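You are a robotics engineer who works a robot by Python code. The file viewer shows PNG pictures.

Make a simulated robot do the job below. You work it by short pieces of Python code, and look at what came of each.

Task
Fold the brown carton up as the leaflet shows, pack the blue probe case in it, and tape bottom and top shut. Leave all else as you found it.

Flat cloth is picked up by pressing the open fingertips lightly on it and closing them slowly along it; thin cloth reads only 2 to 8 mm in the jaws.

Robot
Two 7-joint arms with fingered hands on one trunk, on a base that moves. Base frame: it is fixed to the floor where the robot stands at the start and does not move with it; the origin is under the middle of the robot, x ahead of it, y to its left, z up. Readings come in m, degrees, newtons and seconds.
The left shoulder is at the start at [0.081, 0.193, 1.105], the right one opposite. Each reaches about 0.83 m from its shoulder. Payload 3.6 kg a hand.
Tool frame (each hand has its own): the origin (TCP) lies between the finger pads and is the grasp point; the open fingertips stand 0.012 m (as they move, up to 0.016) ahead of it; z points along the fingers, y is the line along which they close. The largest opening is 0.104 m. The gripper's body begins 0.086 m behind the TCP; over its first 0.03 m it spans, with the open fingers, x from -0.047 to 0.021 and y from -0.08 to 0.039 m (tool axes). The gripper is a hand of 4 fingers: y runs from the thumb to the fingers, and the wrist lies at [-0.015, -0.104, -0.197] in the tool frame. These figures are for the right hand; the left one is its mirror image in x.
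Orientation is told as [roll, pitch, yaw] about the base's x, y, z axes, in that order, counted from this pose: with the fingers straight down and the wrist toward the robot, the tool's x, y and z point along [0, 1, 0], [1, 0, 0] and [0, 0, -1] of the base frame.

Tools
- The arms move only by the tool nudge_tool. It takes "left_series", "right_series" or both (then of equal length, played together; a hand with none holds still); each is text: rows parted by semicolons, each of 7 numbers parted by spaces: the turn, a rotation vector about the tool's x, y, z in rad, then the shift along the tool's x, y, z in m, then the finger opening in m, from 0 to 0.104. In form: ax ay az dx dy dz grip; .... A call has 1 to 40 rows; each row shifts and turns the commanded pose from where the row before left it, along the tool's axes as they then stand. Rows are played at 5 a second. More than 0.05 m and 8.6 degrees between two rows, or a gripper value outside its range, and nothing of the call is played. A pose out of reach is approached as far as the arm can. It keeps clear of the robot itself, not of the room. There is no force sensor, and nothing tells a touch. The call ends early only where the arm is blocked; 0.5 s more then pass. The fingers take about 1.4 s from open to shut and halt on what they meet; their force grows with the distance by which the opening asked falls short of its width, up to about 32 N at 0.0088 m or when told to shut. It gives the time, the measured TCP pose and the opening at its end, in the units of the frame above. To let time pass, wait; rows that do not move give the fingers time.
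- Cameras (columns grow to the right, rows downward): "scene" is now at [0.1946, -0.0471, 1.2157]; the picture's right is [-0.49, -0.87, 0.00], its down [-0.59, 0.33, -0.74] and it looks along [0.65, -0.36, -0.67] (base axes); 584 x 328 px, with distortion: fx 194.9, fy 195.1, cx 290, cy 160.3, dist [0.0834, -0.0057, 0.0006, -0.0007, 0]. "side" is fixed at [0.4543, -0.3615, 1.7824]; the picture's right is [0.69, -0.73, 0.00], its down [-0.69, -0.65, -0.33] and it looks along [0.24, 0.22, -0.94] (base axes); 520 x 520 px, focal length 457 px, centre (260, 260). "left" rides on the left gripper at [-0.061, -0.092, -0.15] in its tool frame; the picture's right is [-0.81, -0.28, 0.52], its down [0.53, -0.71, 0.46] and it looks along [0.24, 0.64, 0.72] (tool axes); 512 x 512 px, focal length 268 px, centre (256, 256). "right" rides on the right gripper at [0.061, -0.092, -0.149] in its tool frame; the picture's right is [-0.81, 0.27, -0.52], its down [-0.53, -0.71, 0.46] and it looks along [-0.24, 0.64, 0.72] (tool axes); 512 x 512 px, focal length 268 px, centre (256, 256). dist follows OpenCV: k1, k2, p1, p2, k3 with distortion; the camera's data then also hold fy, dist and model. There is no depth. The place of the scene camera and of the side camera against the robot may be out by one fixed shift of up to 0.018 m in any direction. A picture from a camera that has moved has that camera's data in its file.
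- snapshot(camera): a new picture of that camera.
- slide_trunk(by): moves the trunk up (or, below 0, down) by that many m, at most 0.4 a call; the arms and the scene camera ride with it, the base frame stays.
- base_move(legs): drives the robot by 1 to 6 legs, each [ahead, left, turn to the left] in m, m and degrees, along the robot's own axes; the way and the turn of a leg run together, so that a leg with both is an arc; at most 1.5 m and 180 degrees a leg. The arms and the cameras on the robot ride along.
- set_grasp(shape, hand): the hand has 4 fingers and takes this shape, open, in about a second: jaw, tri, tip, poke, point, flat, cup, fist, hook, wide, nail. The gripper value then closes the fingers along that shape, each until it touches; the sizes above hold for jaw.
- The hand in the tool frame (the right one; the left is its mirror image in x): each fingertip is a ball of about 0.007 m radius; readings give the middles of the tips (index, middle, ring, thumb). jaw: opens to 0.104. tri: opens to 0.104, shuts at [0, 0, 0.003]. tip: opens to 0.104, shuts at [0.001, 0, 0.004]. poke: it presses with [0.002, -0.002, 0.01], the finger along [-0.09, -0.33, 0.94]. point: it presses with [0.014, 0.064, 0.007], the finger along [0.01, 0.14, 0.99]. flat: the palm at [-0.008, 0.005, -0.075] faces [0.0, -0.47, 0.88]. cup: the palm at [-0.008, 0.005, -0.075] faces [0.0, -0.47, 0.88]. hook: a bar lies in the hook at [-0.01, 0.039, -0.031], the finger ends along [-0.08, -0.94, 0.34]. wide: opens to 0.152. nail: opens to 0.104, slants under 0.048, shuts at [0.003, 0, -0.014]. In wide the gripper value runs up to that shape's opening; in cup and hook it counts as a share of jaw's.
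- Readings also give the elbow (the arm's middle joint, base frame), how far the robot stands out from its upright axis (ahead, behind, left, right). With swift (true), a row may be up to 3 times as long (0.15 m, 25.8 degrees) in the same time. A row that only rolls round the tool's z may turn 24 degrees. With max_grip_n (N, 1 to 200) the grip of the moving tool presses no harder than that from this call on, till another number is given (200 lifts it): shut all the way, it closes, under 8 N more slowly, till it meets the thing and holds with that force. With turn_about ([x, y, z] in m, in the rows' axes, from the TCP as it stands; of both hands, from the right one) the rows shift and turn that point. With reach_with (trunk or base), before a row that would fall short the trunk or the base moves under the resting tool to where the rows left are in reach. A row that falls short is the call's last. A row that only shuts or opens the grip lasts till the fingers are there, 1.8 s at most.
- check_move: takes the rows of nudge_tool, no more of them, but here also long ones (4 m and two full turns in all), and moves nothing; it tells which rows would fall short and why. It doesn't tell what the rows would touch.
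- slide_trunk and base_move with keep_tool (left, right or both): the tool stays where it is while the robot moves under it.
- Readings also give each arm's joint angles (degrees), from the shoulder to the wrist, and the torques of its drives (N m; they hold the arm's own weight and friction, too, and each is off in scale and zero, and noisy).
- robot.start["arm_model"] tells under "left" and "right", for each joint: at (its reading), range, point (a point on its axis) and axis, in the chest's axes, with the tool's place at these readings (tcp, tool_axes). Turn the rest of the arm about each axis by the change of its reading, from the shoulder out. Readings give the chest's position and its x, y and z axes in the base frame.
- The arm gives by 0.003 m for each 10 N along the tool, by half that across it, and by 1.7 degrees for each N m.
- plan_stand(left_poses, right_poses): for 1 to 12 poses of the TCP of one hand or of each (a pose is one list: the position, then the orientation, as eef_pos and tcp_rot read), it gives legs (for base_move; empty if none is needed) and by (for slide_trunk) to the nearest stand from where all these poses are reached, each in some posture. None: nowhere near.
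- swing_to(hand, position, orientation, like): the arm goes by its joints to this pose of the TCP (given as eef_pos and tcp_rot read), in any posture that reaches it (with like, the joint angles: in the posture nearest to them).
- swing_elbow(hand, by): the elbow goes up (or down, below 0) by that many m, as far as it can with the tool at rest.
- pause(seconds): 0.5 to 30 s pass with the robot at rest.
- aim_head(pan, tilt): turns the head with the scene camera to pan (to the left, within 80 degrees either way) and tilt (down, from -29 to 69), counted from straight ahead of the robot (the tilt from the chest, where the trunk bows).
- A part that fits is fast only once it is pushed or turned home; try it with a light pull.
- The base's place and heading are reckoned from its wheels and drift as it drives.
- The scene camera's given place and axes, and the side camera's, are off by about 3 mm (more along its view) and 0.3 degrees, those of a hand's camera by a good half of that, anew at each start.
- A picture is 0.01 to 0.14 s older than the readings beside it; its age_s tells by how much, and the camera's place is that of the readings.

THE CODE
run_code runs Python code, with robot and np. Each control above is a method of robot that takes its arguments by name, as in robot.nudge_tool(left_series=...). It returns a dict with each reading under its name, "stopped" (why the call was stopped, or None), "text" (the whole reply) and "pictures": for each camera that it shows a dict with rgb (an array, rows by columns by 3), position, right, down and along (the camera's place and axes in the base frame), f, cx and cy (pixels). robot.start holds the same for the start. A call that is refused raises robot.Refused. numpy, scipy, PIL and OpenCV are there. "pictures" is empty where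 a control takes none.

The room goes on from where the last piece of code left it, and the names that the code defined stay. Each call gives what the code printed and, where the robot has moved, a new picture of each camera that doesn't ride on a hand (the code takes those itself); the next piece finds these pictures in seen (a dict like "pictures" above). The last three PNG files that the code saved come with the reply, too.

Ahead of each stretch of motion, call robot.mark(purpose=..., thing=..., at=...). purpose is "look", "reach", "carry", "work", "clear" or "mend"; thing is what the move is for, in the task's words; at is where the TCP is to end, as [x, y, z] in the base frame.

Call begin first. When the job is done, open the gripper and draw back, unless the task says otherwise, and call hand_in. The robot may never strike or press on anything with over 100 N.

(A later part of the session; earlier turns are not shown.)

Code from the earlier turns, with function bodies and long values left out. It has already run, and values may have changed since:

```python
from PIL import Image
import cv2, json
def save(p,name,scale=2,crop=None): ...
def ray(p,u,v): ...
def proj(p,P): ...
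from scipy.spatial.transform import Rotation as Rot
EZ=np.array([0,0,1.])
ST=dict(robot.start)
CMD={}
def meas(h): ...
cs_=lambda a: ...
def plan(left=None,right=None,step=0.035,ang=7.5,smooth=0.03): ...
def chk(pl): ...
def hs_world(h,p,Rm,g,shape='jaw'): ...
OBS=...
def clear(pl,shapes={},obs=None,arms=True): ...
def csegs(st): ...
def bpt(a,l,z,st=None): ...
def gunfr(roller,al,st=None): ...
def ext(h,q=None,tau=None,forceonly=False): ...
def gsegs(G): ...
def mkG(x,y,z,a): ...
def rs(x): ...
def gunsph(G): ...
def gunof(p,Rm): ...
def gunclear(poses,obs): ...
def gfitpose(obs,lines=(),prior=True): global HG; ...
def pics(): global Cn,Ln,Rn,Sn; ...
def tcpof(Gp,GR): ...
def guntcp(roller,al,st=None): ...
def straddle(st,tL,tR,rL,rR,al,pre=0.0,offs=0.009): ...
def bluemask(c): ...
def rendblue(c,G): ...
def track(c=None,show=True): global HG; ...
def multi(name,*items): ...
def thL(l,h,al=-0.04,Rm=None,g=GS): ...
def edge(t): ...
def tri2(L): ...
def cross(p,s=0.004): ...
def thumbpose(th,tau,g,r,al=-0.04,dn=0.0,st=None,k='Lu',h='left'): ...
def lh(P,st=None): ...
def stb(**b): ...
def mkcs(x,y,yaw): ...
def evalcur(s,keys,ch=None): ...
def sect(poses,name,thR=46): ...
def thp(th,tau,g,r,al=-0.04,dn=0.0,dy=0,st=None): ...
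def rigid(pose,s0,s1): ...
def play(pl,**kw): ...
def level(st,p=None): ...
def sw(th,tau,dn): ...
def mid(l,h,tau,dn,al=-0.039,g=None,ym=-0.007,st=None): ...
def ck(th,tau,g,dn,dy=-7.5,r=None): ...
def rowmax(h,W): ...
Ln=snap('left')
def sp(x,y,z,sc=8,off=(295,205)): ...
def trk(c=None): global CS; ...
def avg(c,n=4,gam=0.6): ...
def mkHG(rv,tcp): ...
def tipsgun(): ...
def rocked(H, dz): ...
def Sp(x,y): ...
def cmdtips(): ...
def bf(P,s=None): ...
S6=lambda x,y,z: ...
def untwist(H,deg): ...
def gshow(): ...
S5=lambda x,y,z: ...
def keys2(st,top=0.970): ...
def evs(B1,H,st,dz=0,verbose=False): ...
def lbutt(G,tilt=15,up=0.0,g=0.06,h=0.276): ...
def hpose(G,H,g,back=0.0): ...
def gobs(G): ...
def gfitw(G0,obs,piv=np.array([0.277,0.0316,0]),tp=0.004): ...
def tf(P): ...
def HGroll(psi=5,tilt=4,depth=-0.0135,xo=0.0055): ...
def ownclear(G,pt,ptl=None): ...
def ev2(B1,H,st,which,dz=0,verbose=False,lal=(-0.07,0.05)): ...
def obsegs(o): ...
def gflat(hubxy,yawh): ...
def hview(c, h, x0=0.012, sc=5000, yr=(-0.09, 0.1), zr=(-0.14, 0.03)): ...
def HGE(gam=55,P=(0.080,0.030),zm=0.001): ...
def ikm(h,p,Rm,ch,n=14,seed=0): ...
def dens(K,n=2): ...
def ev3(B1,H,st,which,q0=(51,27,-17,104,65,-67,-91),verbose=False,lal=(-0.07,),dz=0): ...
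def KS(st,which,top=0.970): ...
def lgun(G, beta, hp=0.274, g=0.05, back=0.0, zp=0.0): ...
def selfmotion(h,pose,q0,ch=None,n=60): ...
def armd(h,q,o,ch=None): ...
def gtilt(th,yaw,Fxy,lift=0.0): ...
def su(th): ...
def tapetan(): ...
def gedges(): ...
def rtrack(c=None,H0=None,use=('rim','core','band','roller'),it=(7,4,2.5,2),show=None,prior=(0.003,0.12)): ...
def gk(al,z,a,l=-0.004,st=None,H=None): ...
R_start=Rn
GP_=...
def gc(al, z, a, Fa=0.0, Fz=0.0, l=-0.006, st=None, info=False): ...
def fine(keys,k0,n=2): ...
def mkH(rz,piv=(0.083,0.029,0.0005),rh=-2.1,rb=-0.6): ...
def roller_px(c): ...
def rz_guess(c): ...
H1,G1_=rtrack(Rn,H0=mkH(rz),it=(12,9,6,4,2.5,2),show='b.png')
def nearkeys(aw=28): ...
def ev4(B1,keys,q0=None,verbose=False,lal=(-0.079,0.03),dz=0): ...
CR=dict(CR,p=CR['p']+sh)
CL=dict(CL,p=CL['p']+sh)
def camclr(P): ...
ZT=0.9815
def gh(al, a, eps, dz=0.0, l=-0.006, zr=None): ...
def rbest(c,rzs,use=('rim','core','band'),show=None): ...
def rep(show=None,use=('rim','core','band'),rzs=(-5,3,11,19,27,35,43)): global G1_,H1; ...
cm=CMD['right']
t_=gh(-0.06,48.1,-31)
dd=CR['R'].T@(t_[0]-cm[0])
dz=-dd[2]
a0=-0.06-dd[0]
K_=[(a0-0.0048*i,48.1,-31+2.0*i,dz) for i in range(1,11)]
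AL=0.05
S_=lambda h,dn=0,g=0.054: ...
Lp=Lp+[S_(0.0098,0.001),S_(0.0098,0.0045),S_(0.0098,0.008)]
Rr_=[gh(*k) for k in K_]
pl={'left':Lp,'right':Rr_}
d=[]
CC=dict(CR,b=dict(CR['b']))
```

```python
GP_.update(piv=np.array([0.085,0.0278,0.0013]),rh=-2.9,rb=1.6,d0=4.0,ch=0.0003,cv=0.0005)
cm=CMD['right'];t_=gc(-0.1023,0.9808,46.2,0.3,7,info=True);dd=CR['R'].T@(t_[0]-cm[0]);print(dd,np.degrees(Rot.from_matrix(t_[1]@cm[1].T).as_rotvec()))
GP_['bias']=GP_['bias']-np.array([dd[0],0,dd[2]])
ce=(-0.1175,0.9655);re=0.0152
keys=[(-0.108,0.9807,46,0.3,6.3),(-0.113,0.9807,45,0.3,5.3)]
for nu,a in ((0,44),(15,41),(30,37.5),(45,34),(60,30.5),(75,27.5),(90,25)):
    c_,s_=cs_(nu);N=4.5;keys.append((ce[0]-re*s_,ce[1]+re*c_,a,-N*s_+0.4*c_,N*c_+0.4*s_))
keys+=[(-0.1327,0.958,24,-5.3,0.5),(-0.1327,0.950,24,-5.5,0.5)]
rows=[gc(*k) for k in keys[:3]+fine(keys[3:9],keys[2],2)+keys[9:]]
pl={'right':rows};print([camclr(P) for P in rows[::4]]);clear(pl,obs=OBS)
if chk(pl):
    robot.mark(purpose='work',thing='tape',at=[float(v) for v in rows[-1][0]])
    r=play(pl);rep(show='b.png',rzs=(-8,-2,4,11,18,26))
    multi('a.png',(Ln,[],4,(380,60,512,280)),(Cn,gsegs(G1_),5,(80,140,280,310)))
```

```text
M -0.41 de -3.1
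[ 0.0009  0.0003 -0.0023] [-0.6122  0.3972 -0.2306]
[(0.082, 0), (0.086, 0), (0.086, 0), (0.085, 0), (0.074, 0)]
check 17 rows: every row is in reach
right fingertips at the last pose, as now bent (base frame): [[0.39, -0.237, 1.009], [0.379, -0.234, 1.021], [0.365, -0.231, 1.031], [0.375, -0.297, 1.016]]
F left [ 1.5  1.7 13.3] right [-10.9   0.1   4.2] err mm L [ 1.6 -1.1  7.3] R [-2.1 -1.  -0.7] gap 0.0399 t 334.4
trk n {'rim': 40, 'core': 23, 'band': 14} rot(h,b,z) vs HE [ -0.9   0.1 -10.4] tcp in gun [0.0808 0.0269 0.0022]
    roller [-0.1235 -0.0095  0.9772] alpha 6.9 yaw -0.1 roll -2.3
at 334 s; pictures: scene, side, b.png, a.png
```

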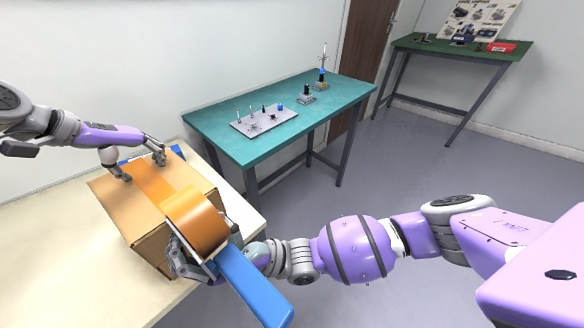

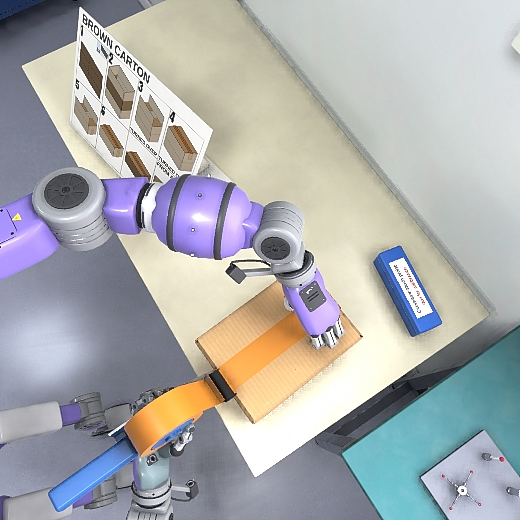

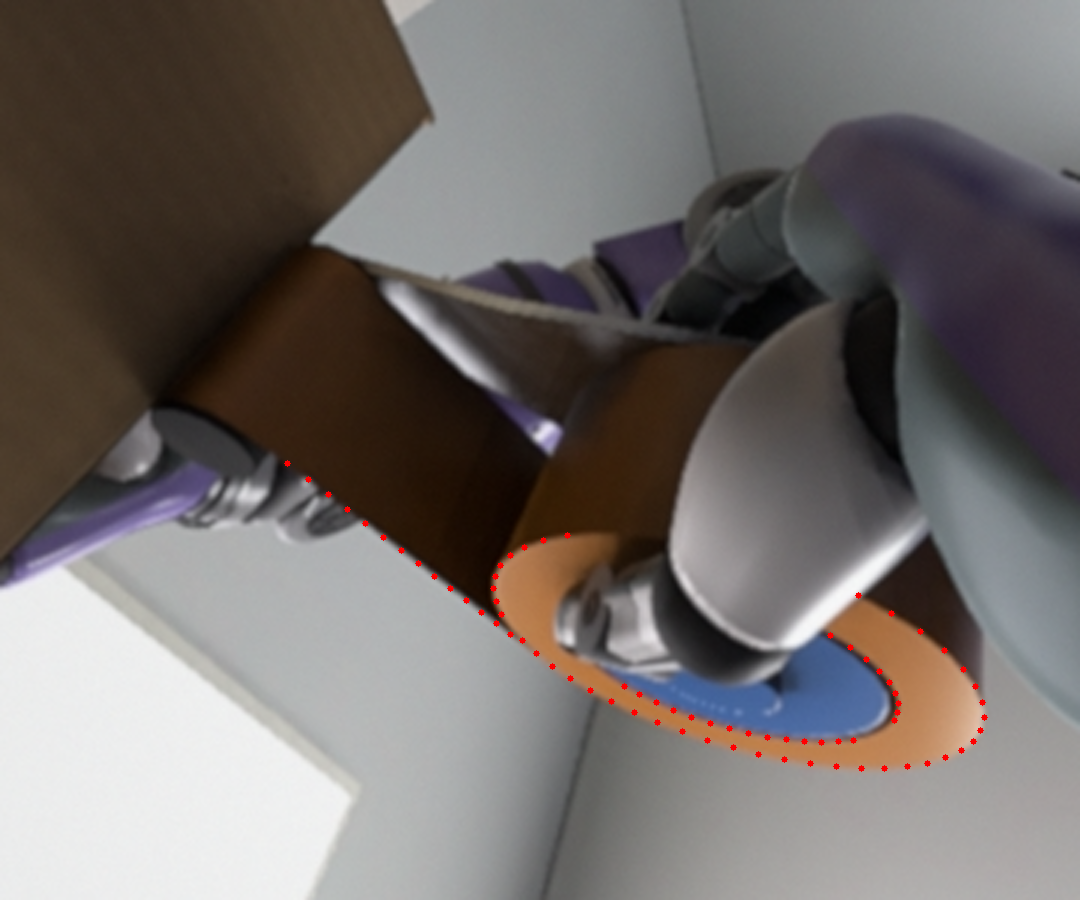

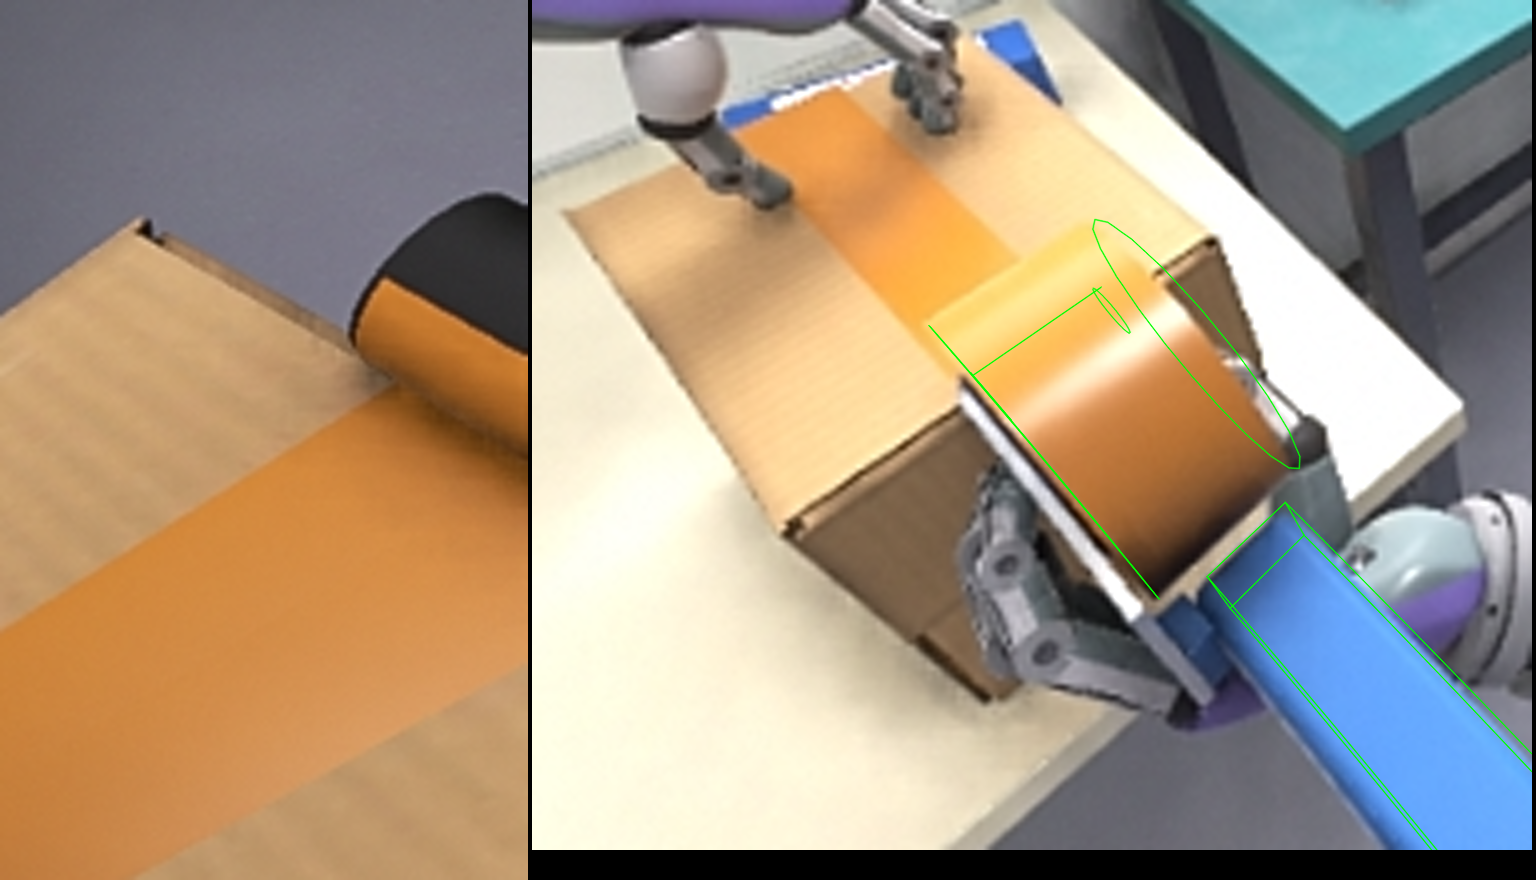

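```python
GP_.update(piv=np.array([0.083,0.0273,0.0018]),rh=-2.0,rb=1.0,d0=-1.0)
cm=CMD['right'];t_=gc(-0.1235,0.9772,6.9,-6,8,info=True);dd=CR['R'].T@(t_[0]-cm[0]);print(dd,np.degrees(Rot.from_matrix(t_[1]@cm[1].T).as_rotvec()))
keys=[(-0.1245,0.9775,10,-4,5),(-0.126,0.978,13,-2,2.5),(-0.129,0.9785,15,0,0),(-0.134,0.975,17,0,0),(-0.138,0.967,19,0,0),(-0.138,0.960,20,0,0)]
rows=[gc(*k) for k in keys];print([(CR['R'].T@(p[0]-cm[0])*1000).round(1) for p in rows])
robot.mark(purpose='work',thing='tape',at=[float(v) for v in rows[-1][0]])
r=play({'right':rows});rep(show='b.png',rzs=(-12,-6,0,7,14))
multi('a.png',(Ln,[],4,(380,60,512,280)),(Sn,gsegs(G1_),6,(150,330,290,450)))
```

```text
M -0.63 de -12.0
[-0.0034  0.0005  0.0006] [ 1.2498  0.6938 -0.1153]
[array([-2.9,  0.5,  6.6]), array([-2.7,  0.5, 12.3]), array([-4.7,  0.5, 16.6]), array([-8. ,  0.5, 15.7]), array([-10.2,   0.5,  10.1]), array([-9.3,  0.5,  4.3])]
F left [ 2.   1.3 13.9] right [-1.   0.8 -2.4] err mm L [ 2.1 -1.9  7.5] R [ 1.1 -2.1 -1.9] gap 0.0396 t 336.9
trk n {'rim': 42, 'core': 27, 'band': 12} rot(h,b,z) vs HE [ -3.    4.3 -10.5] tcp in gun [0.0839 0.0295 0.0014]
    roller [-0.1323 -0.0022  0.9678] alpha 13.9 yaw 2.8 roll 2.2
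at 337 s; pictures: scene, side, b.png, a.png
```

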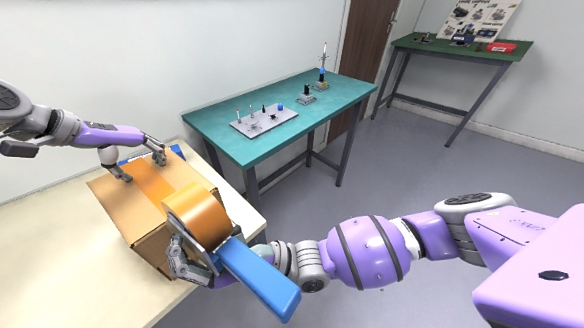

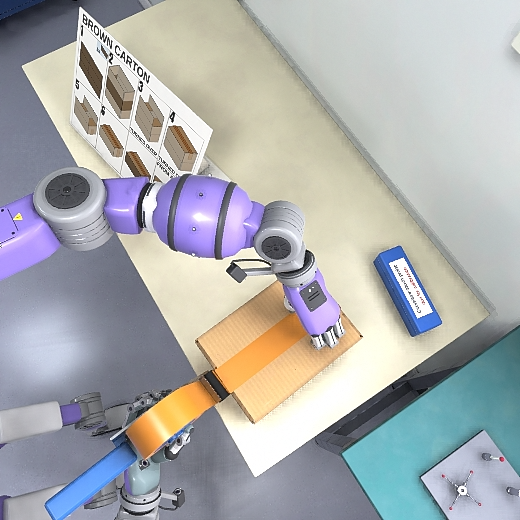

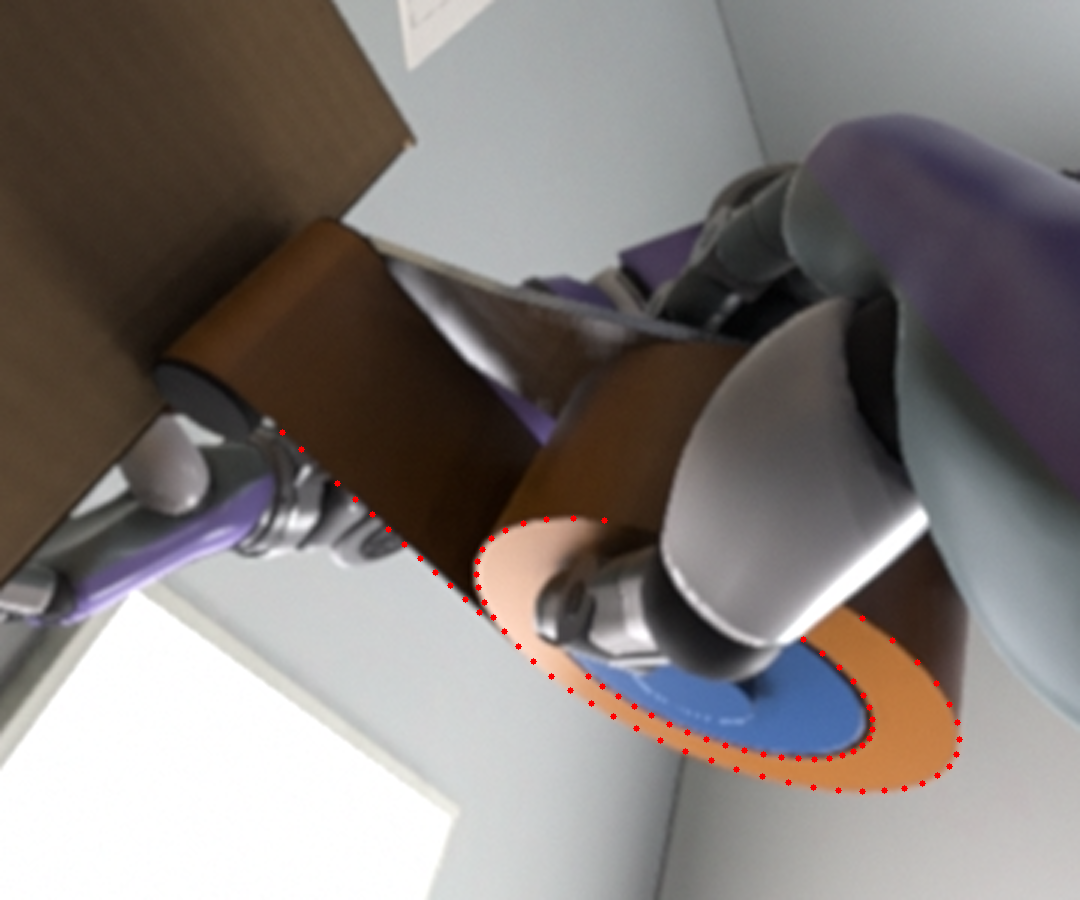

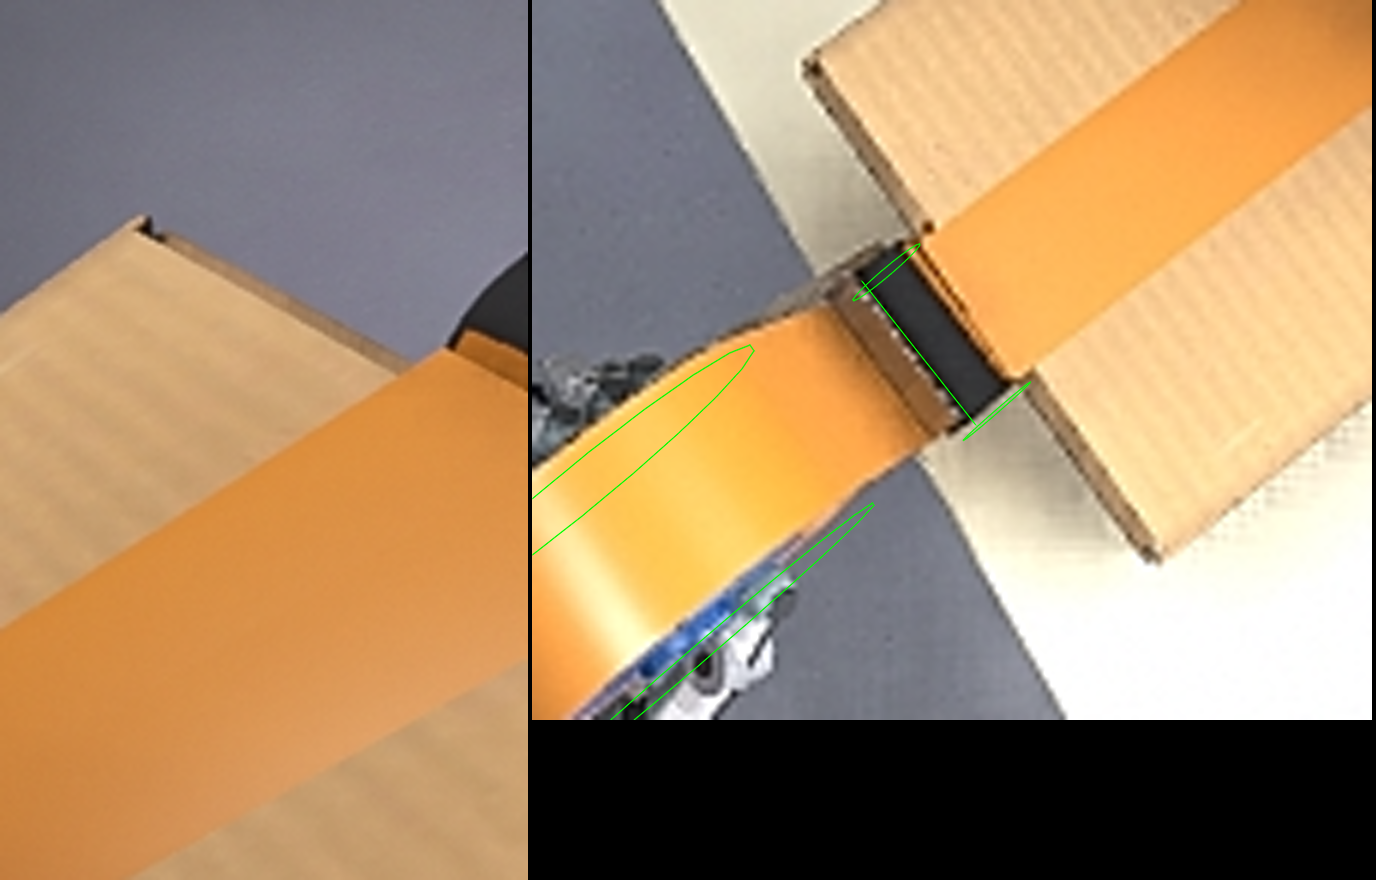

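```python
GP_.update(piv=np.array([0.0835,0.029,0.0014]),rh=-2.8,rb=3.0,d0=-7.0)
cm=CMD['right'];t_=gc(-0.1323,0.9678,13.9,0,0,info=True);dd=CR['R'].T@(t_[0]-cm[0]);print(dd,np.degrees(Rot.from_matrix(t_[1]@cm[1].T).as_rotvec()))
GP_['bias']=GP_['bias']-np.array([dd[0],0,dd[2]])
AW=-0.1307
keys=[(-0.1325,0.963,14,0,0),(-0.1315,0.959,14.5,-1,0),(AW,0.955,15,-4,0.4),(AW,0.950,15,-6,0.5),(AW,0.944,15,-6,0.5)]
rows=[gc(*k) for k in keys];print([(CR['R'].T@(p[0]-cm[0])*1000).round(1) for p in rows])
r=play({'right':rows});rep(show='b.png',rzs=(-12,-6,0,7,14))
multi('a.png',(Ln,[],4,(380,60,512,280)),(Sn,[],6,(150,330,290,450)))
```

```text
M -0.21 de -10.6
[ 0.0003 -0.0004  0.002 ] [-1.3613  0.3172 -1.7444]
[array([-0.1, -0.4, -4.7]), array([ 1.6, -0.4, -8. ]), array([  3.7,  -0.4, -11.6]), array([  4.3,  -0.4, -16.6]), array([  4.3,  -0.4, -22.6])]
F left [ 1.4  0.8 14.7] right [-3.7  1.  -2.5] err mm L [ 1.8 -2.3  7.7] R [ 0.9 -2.4 -1.7] gap 0.0398 t 338.4
trk n {'rim': 41, 'core': 26, 'band': 14} rot(h,b,z) vs HE [-2.1  2.6 -5.6] tcp in gun [0.0814 0.0294 0.0015]
    roller [-0.1318 -0.0092  0.944 ] alpha 15.6 yaw -0.0 roll -0.7
at 338 s; pictures: scene, side, b.png, a.png
```

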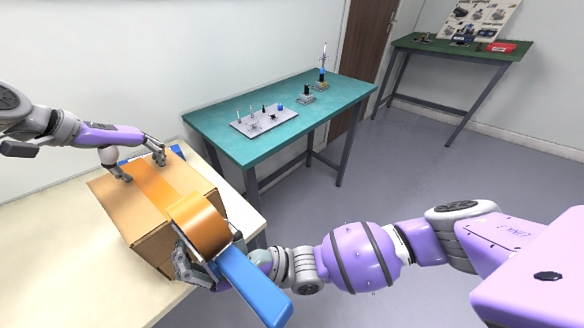

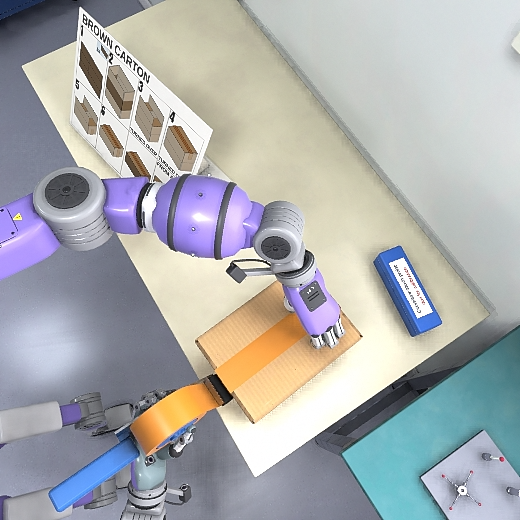

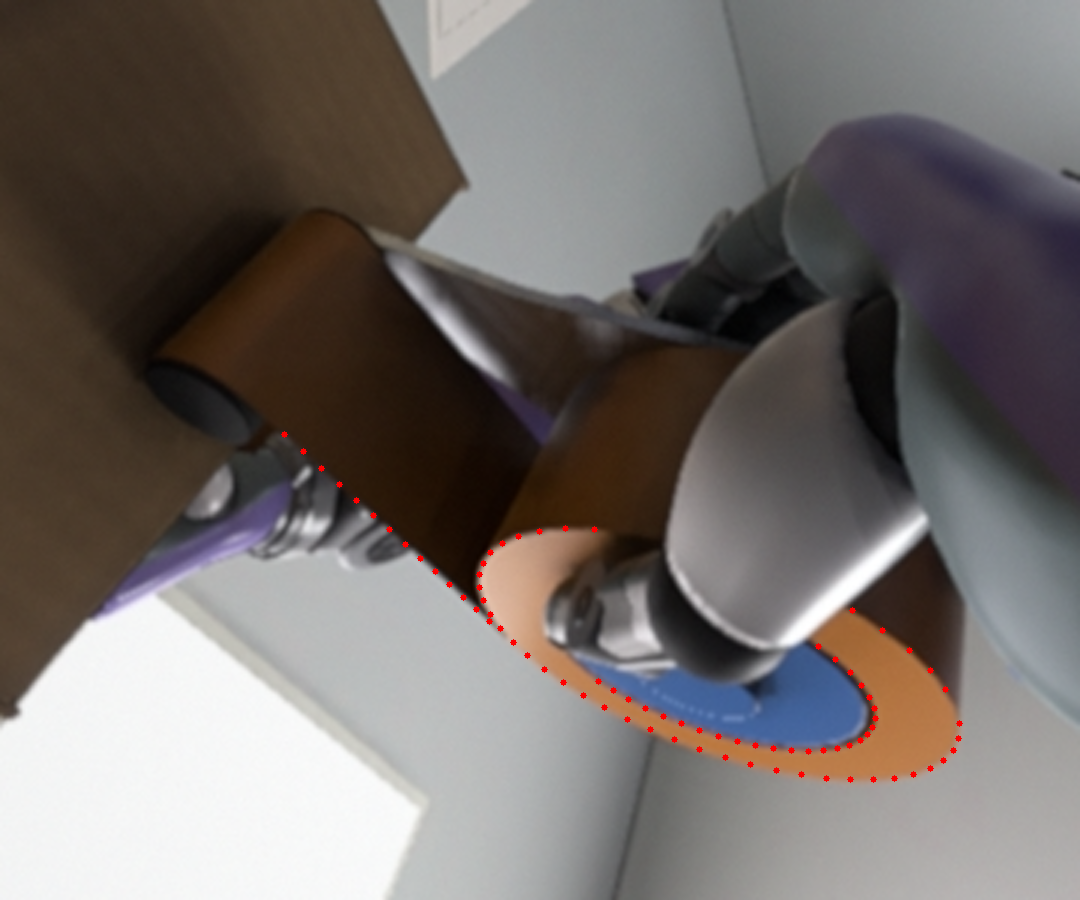

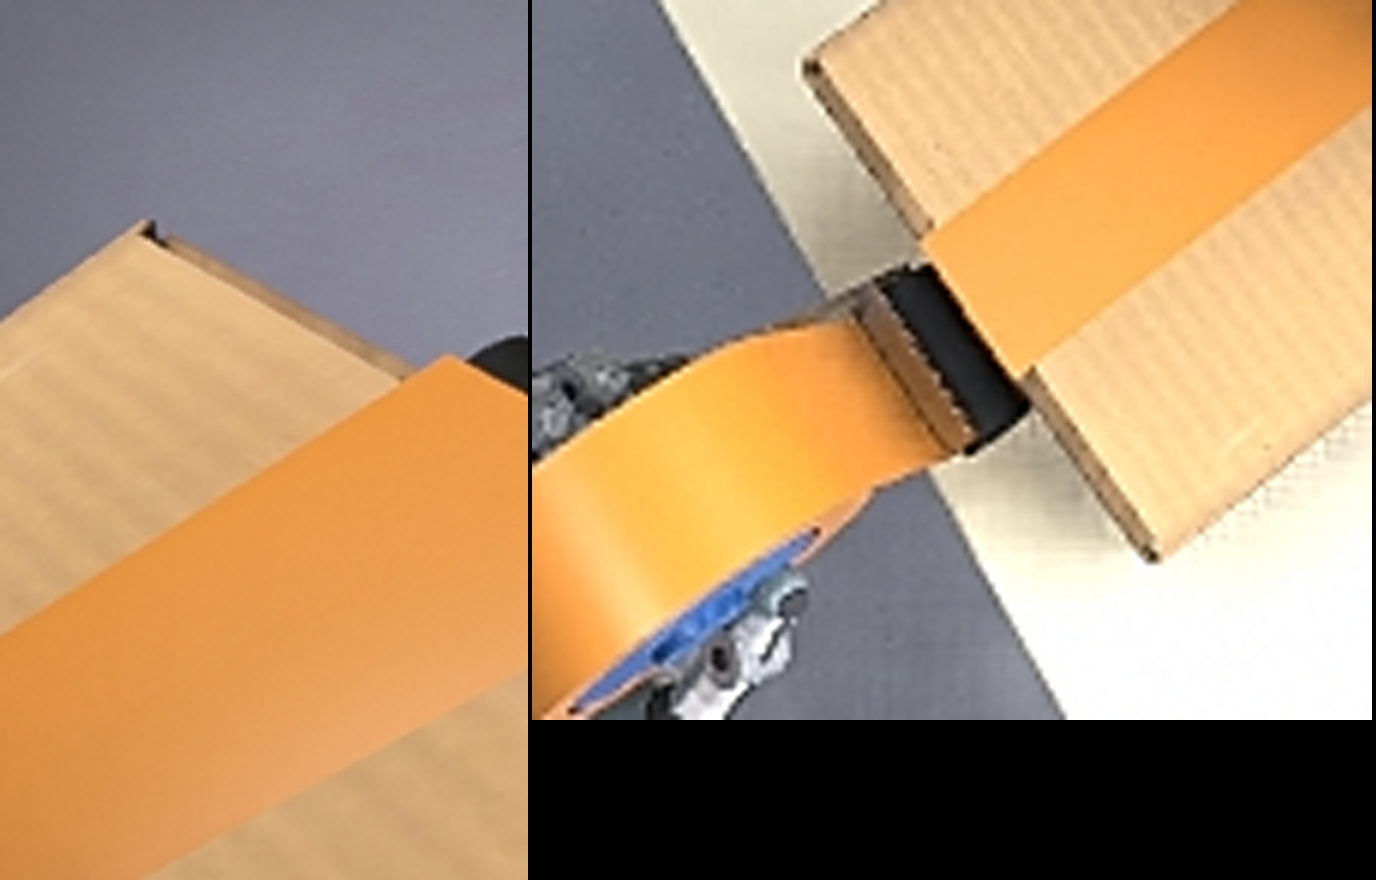

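```python
GP_.update(rb=2.4,rh=-2.2,piv=np.array([0.0825,0.029,0.0015]))
AW=-0.1295
keys=[(AW,z,15,-6,0.5) for z in (0.937,0.928,0.919,0.911,0.905)]
rows=[gc(*k,l=-0.005) for k in keys]
robot.mark(purpose='work',thing='tape',at=[float(v) for v in rows[-1][0]])
r=play({'right':rows});rep(show='b.png',rzs=(-12,-6,0,7))
multi('a.png',(avg('right',4,0.6),[],4,(30,150,200,350)),(Cn,[],5,(120,170,280,310)))
```

```text
F left [-0.2  1.  13.6] right [-4.2  0.7 -2.5] err mm L [ 1.9 -1.3  8.7] R [-0.5 -2.7 -1.2] gap 0.0398 t 339.9
trk n {'rim': 41, 'core': 27, 'band': 11} rot(h,b,z) vs HE [-2.   2.5 -3.9] tcp in gun [0.0837 0.0283 0.0015]
    roller [-0.1301 -0.0074  0.9034] alpha 17.3 yaw 0.4 roll -0.1
at 340 s; pictures: scene, side, b.png, a.png
```

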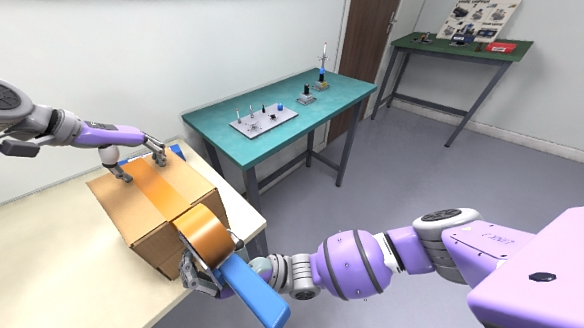

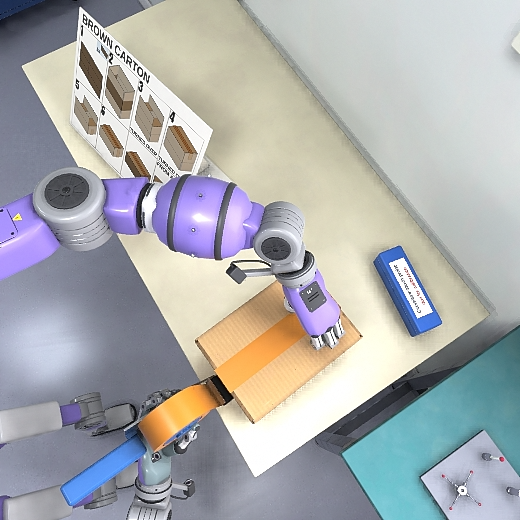

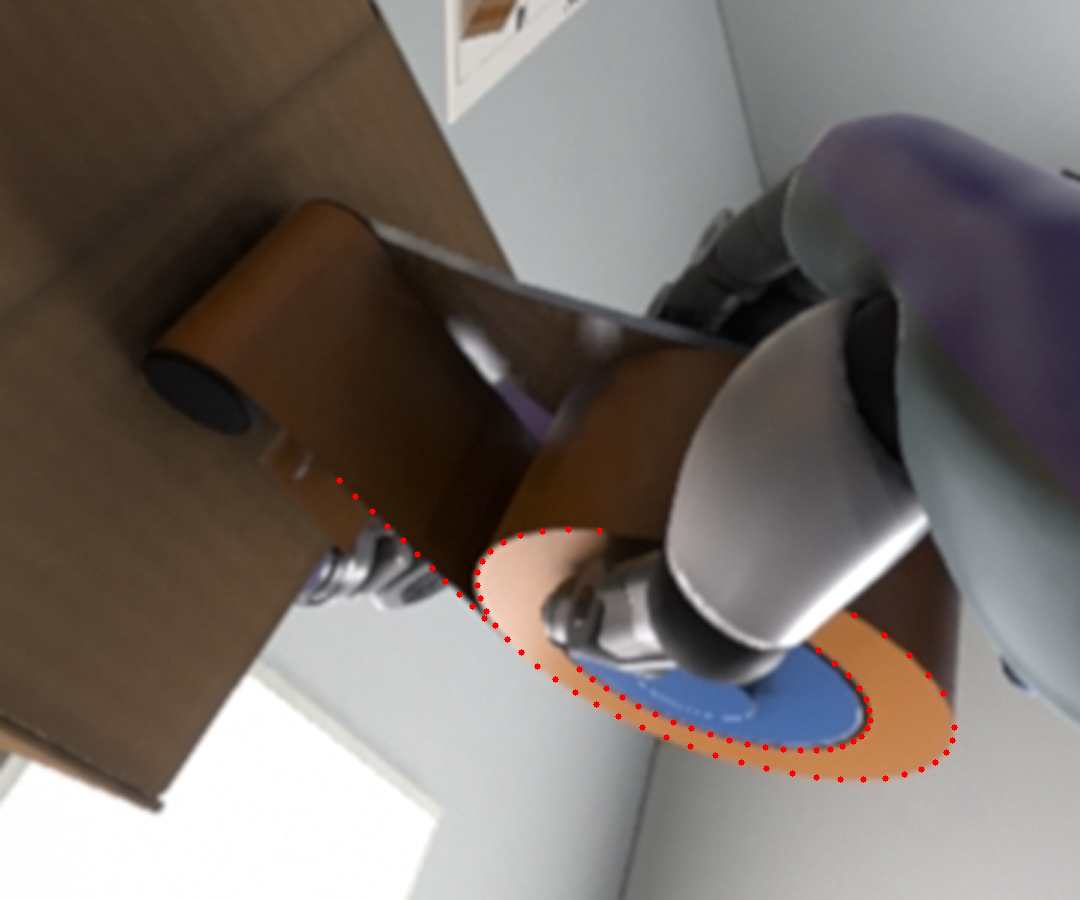

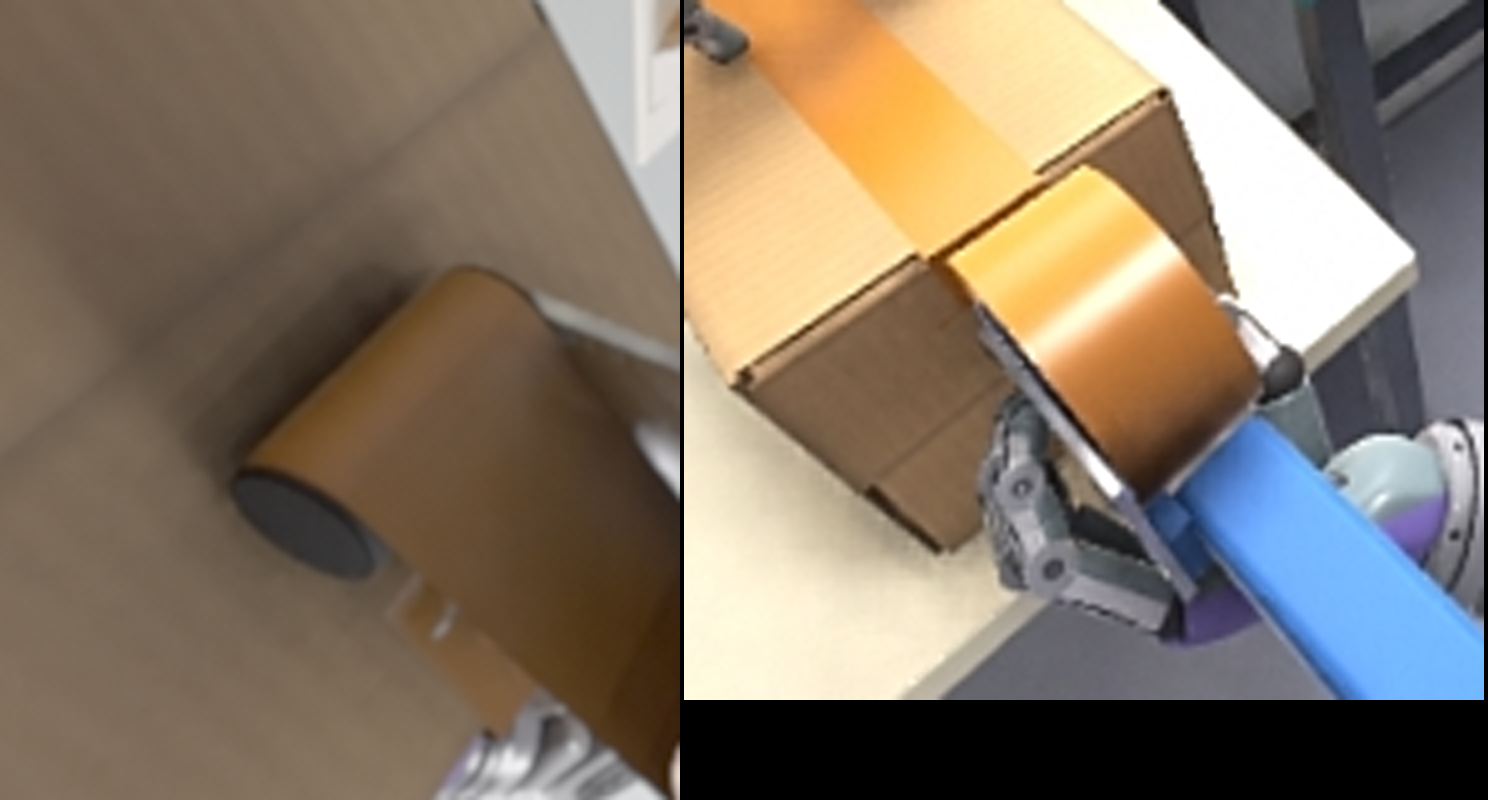

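```python
def onwall(c,u,v,al,st=None):
    st=st or CR;o,d=ray(c,u,v);n=st['R'][:,0];t=(al-(o-st['p'])@n)/(d@n);return bf(o+t*d)
for u,v in ((265,462),(285,437),(340,550),(235,432),(160,803),(372,10)): print(onwall(Rn,40+u/3,150+v/3,-0.1185))
def wallview(c,al,sc=6000,lr=(-0.09,0.09),zr=(0.86,0.985),gam=0.6,st=None,flip=False):
    st=st or CR;ls=np.arange(lr[1],lr[0],-1/sc);zs=np.arange(zr[1],zr[0],-1/sc);Lg,Z=np.meshgrid(ls,zs)
    P=np.r_[st['p'][:2],0]+al*st['R'][:,0]+Lg.reshape(-1,1)*st['R'][:,1]+Z.reshape(-1,1)*EZ;uv=proj(c,P).reshape(*Lg.shape,2).astype(np.float32)
    im=cv2.remap(np.asarray(c['rgb']).astype(np.float32),uv[...,0]-0.5,uv[...,1]-0.5,cv2.INTER_CUBIC).clip(0,255)
    im=(255*(im/np.percentile(im,85)).clip(0,1)**gam).astype(np.uint8)
    for z in np.arange(0.86,0.99,0.01):
        v=int((zr[1]-z)*sc);cv2.line(im,(0,v),(25,v),(0,200,0),1);cv2.putText(im,'%.2f'%z,(27,v+4),0,0.45,(0,120,0),1)
    return im
Ra=avg('right',8,1.0);Ca=avg('scene',6,1.0)
Ca=dict(Cn,rgb=Ca['rgb'])
Image.fromarray(np.hstack([wallview(Ra,-0.1185,5000),wallview(Ca,-0.1185,5000)])).save('a.png')
```

```text
[-0.1185 -0.0281  0.9324]
[-0.1185 -0.0205  0.9325]
[-0.1185 -0.0294  0.9672]
[-0.1185 -0.0284  0.9212]
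[-0.1185 -0.0914  0.9637]
[-0.1185  0.0772  0.8691]
at 340 s; pictures: a.png
```

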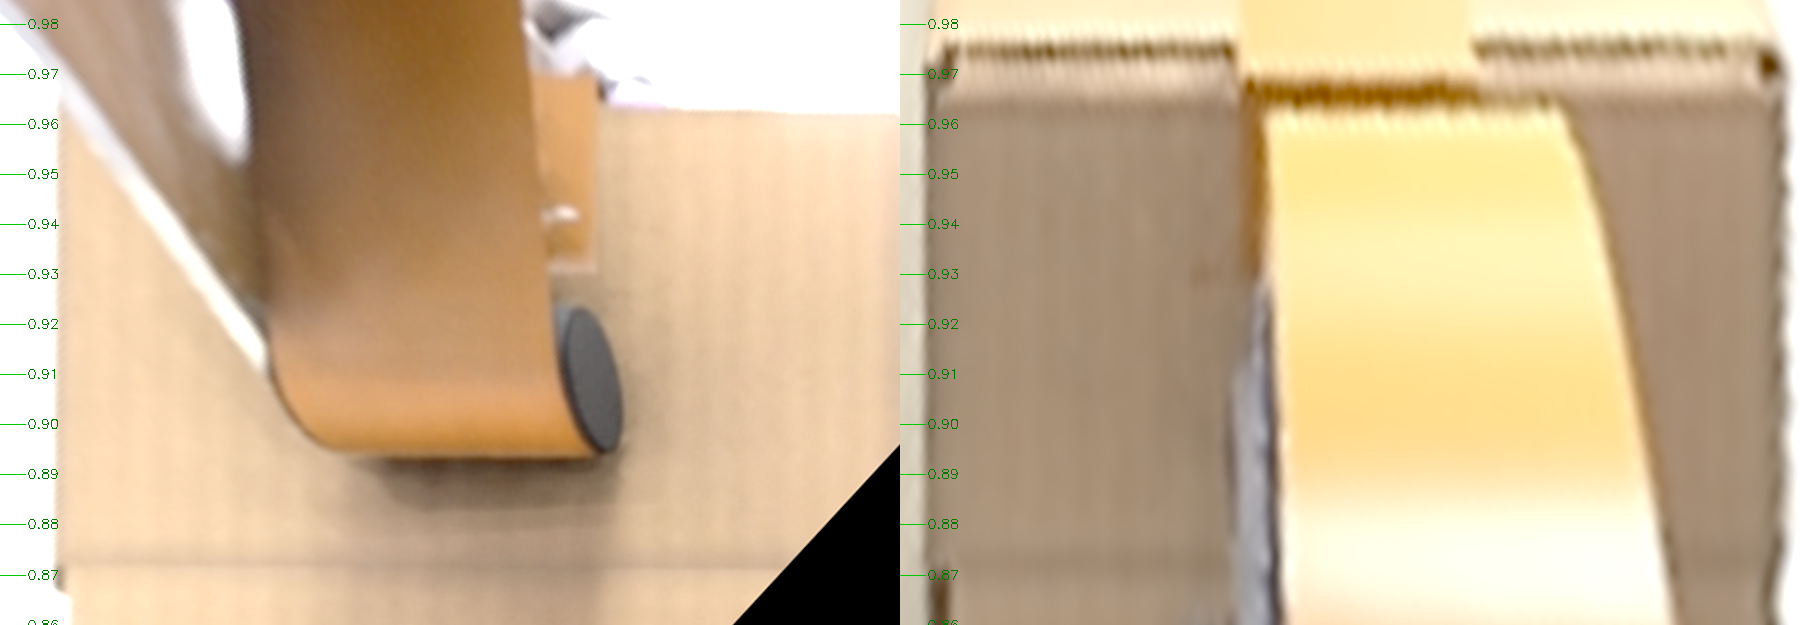

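```python
GP_.update(rb=2.6,rh=-2.3,piv=np.array([0.083,0.0287,0.0015]),d0=-6.0)
cm=CMD['right'];t_=gc(-0.1301,0.9034,17.3,-5,0.5,l=-0.005,info=True);dd=CR['R'].T@(t_[0]-cm[0]);print(dd,np.degrees(Rot.from_matrix(t_[1]@cm[1].T).as_rotvec()))
GP_['bias']=GP_['bias']-np.array([dd[0],0,dd[2]])
keys=[(-0.1305,0.904,21,-3,0),(-0.131,0.9045,27,-1,0),(-0.1315,0.905,33,0,0),(-0.1315,0.906,39,0,0),(-0.1315,0.907,45,0,0),(-0.1315,0.908,50,0,0),(-0.1315,0.908,54,0,0),(-0.1315,0.908,58,0,0)]
rows=[gc(*k,l=-0.005) for k in keys];pl={'right':rows}
Gp,GR=gunfr(bpt(-0.1315,-0.005,0.908,CR),64,CR);c,r_=gunsph(dict(p=Gp,R=GR));c2,r2=hs_world('left',*CMD['left']);print((np.linalg.norm(c[:,None]-c2[None],axis=2)-r_[:,None]-r2[None]).min())
if chk(pl):
    robot.mark(purpose='work',thing='tape',at=[float(v) for v in rows[-1][0]])
    r=play(pl);rep(show='b.png',rzs=(-12,-6,0,7))
    multi('a.png',(avg('right',4,0.6),[],5,(60,200,200,360)),(Cn,[],5,(100,130,280,310)))
```

```text
M 0.02 de -5.6
[0.0006 0.     0.0011] [ 0.1298  1.7896 -0.1432]
0.10128788311243644
check 8 rows: every row is in reach
right fingertips at the last pose, as now bent (base frame): [[0.431, -0.243, 0.986], [0.433, -0.242, 1.002], [0.432, -0.242, 1.019], [0.422, -0.304, 0.996]]
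F left [ 0.7  1.  13.6] right [-8.6  0.2  6.5] err mm L [ 1.6 -0.9  8.4] R [-2.7 -0.6  0.9] gap 0.0393 t 341.8
trk n {'rim': 39, 'core': 28, 'band': 13} rot(h,b,z) vs HE [-2.9  3.3 -5.7] tcp in gun [0.0841 0.0279 0.0015]
    roller [-0.1368 -0.0041  0.9092] alpha 59.4 yaw 0.0 roll 1.0
at 342 s; pictures: scene, side, b.png, a.png
```

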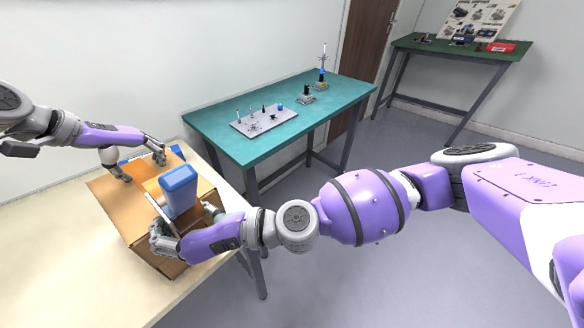

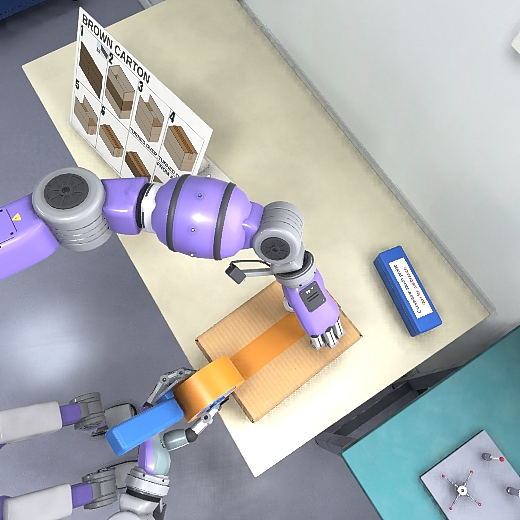

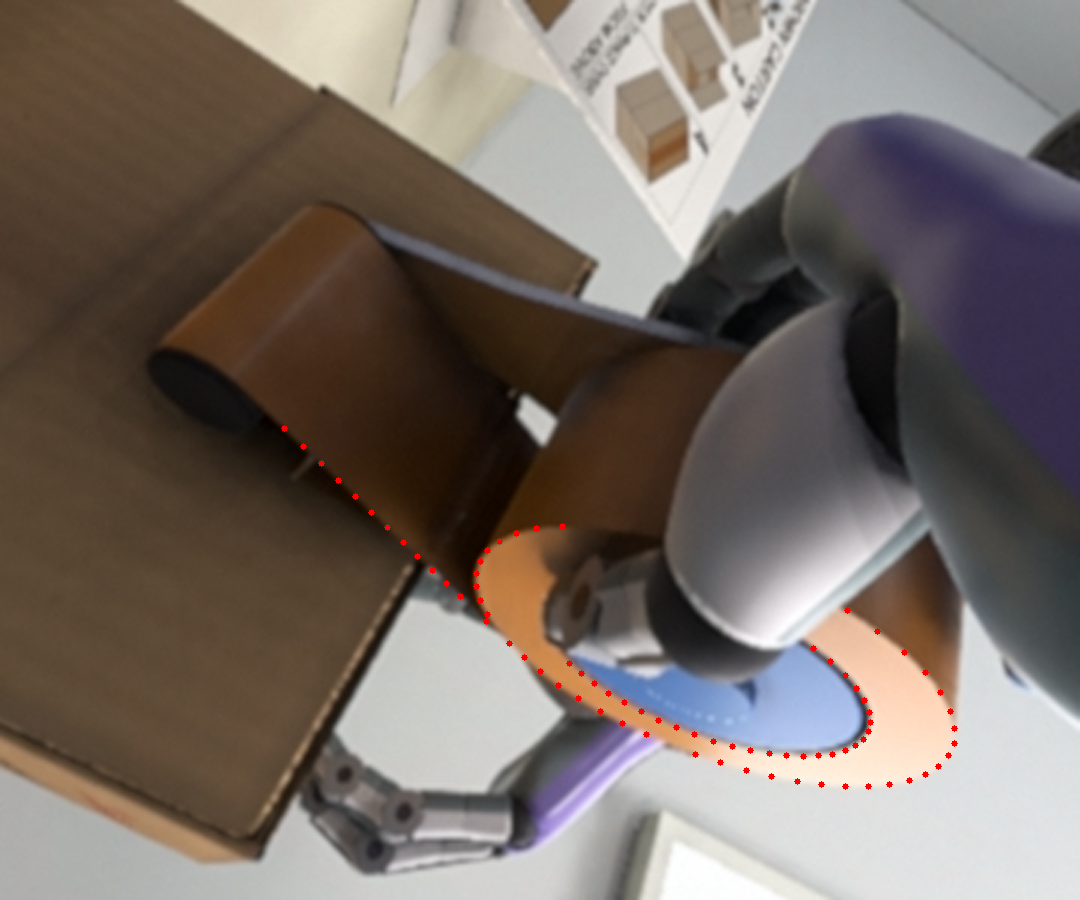

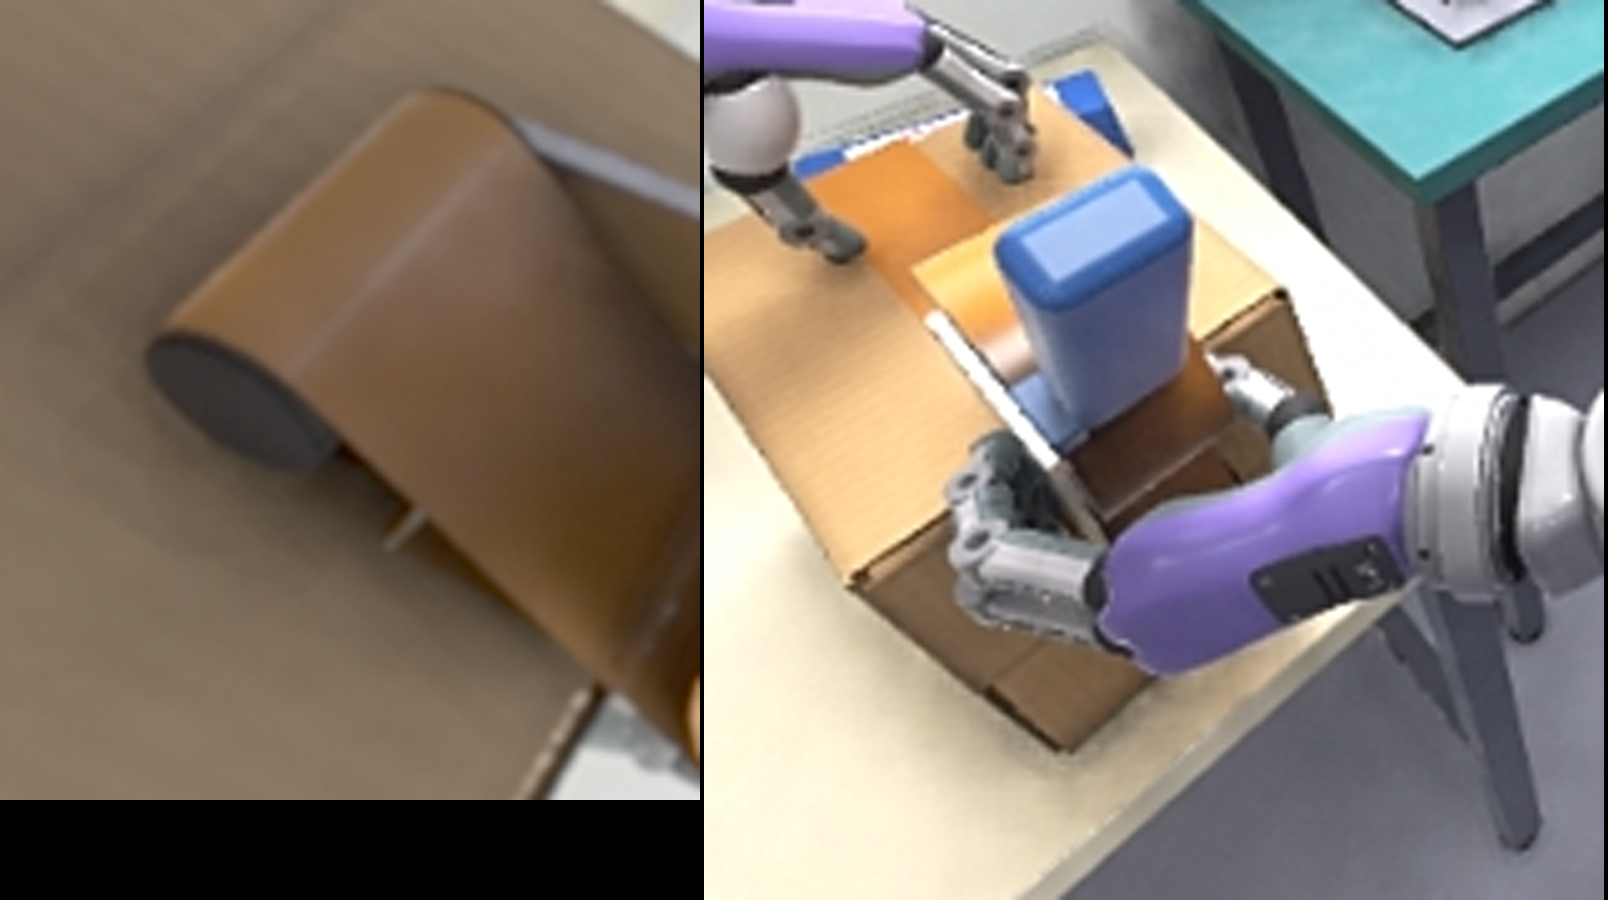

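```python
Ra=avg('right',12,1.0)
def enh(c,crop,sc,gam=0.6,pc=97):
    im=np.asarray(c['rgb']).astype(np.float32)[crop[1]:crop[3],crop[0]:crop[2]];im=cv2.resize(im,None,fx=sc,fy=sc,interpolation=cv2.INTER_CUBIC).clip(0,255)
    return (255*(im/np.percentile(im,pc)).clip(0,1)**gam).astype(np.uint8)
Image.fromarray(np.hstack([enh(Ra,(80,250,170,340),9,0.7),enh(R_start,(80,240,170,330),9,0.7)])).save('a.png')
multi('b.png',(Ln,[],4,(380,20,512,260)),(Sn,[],8,(170,340,280,440)))
```

```text
at 342 s; pictures: a.png, b.png
```

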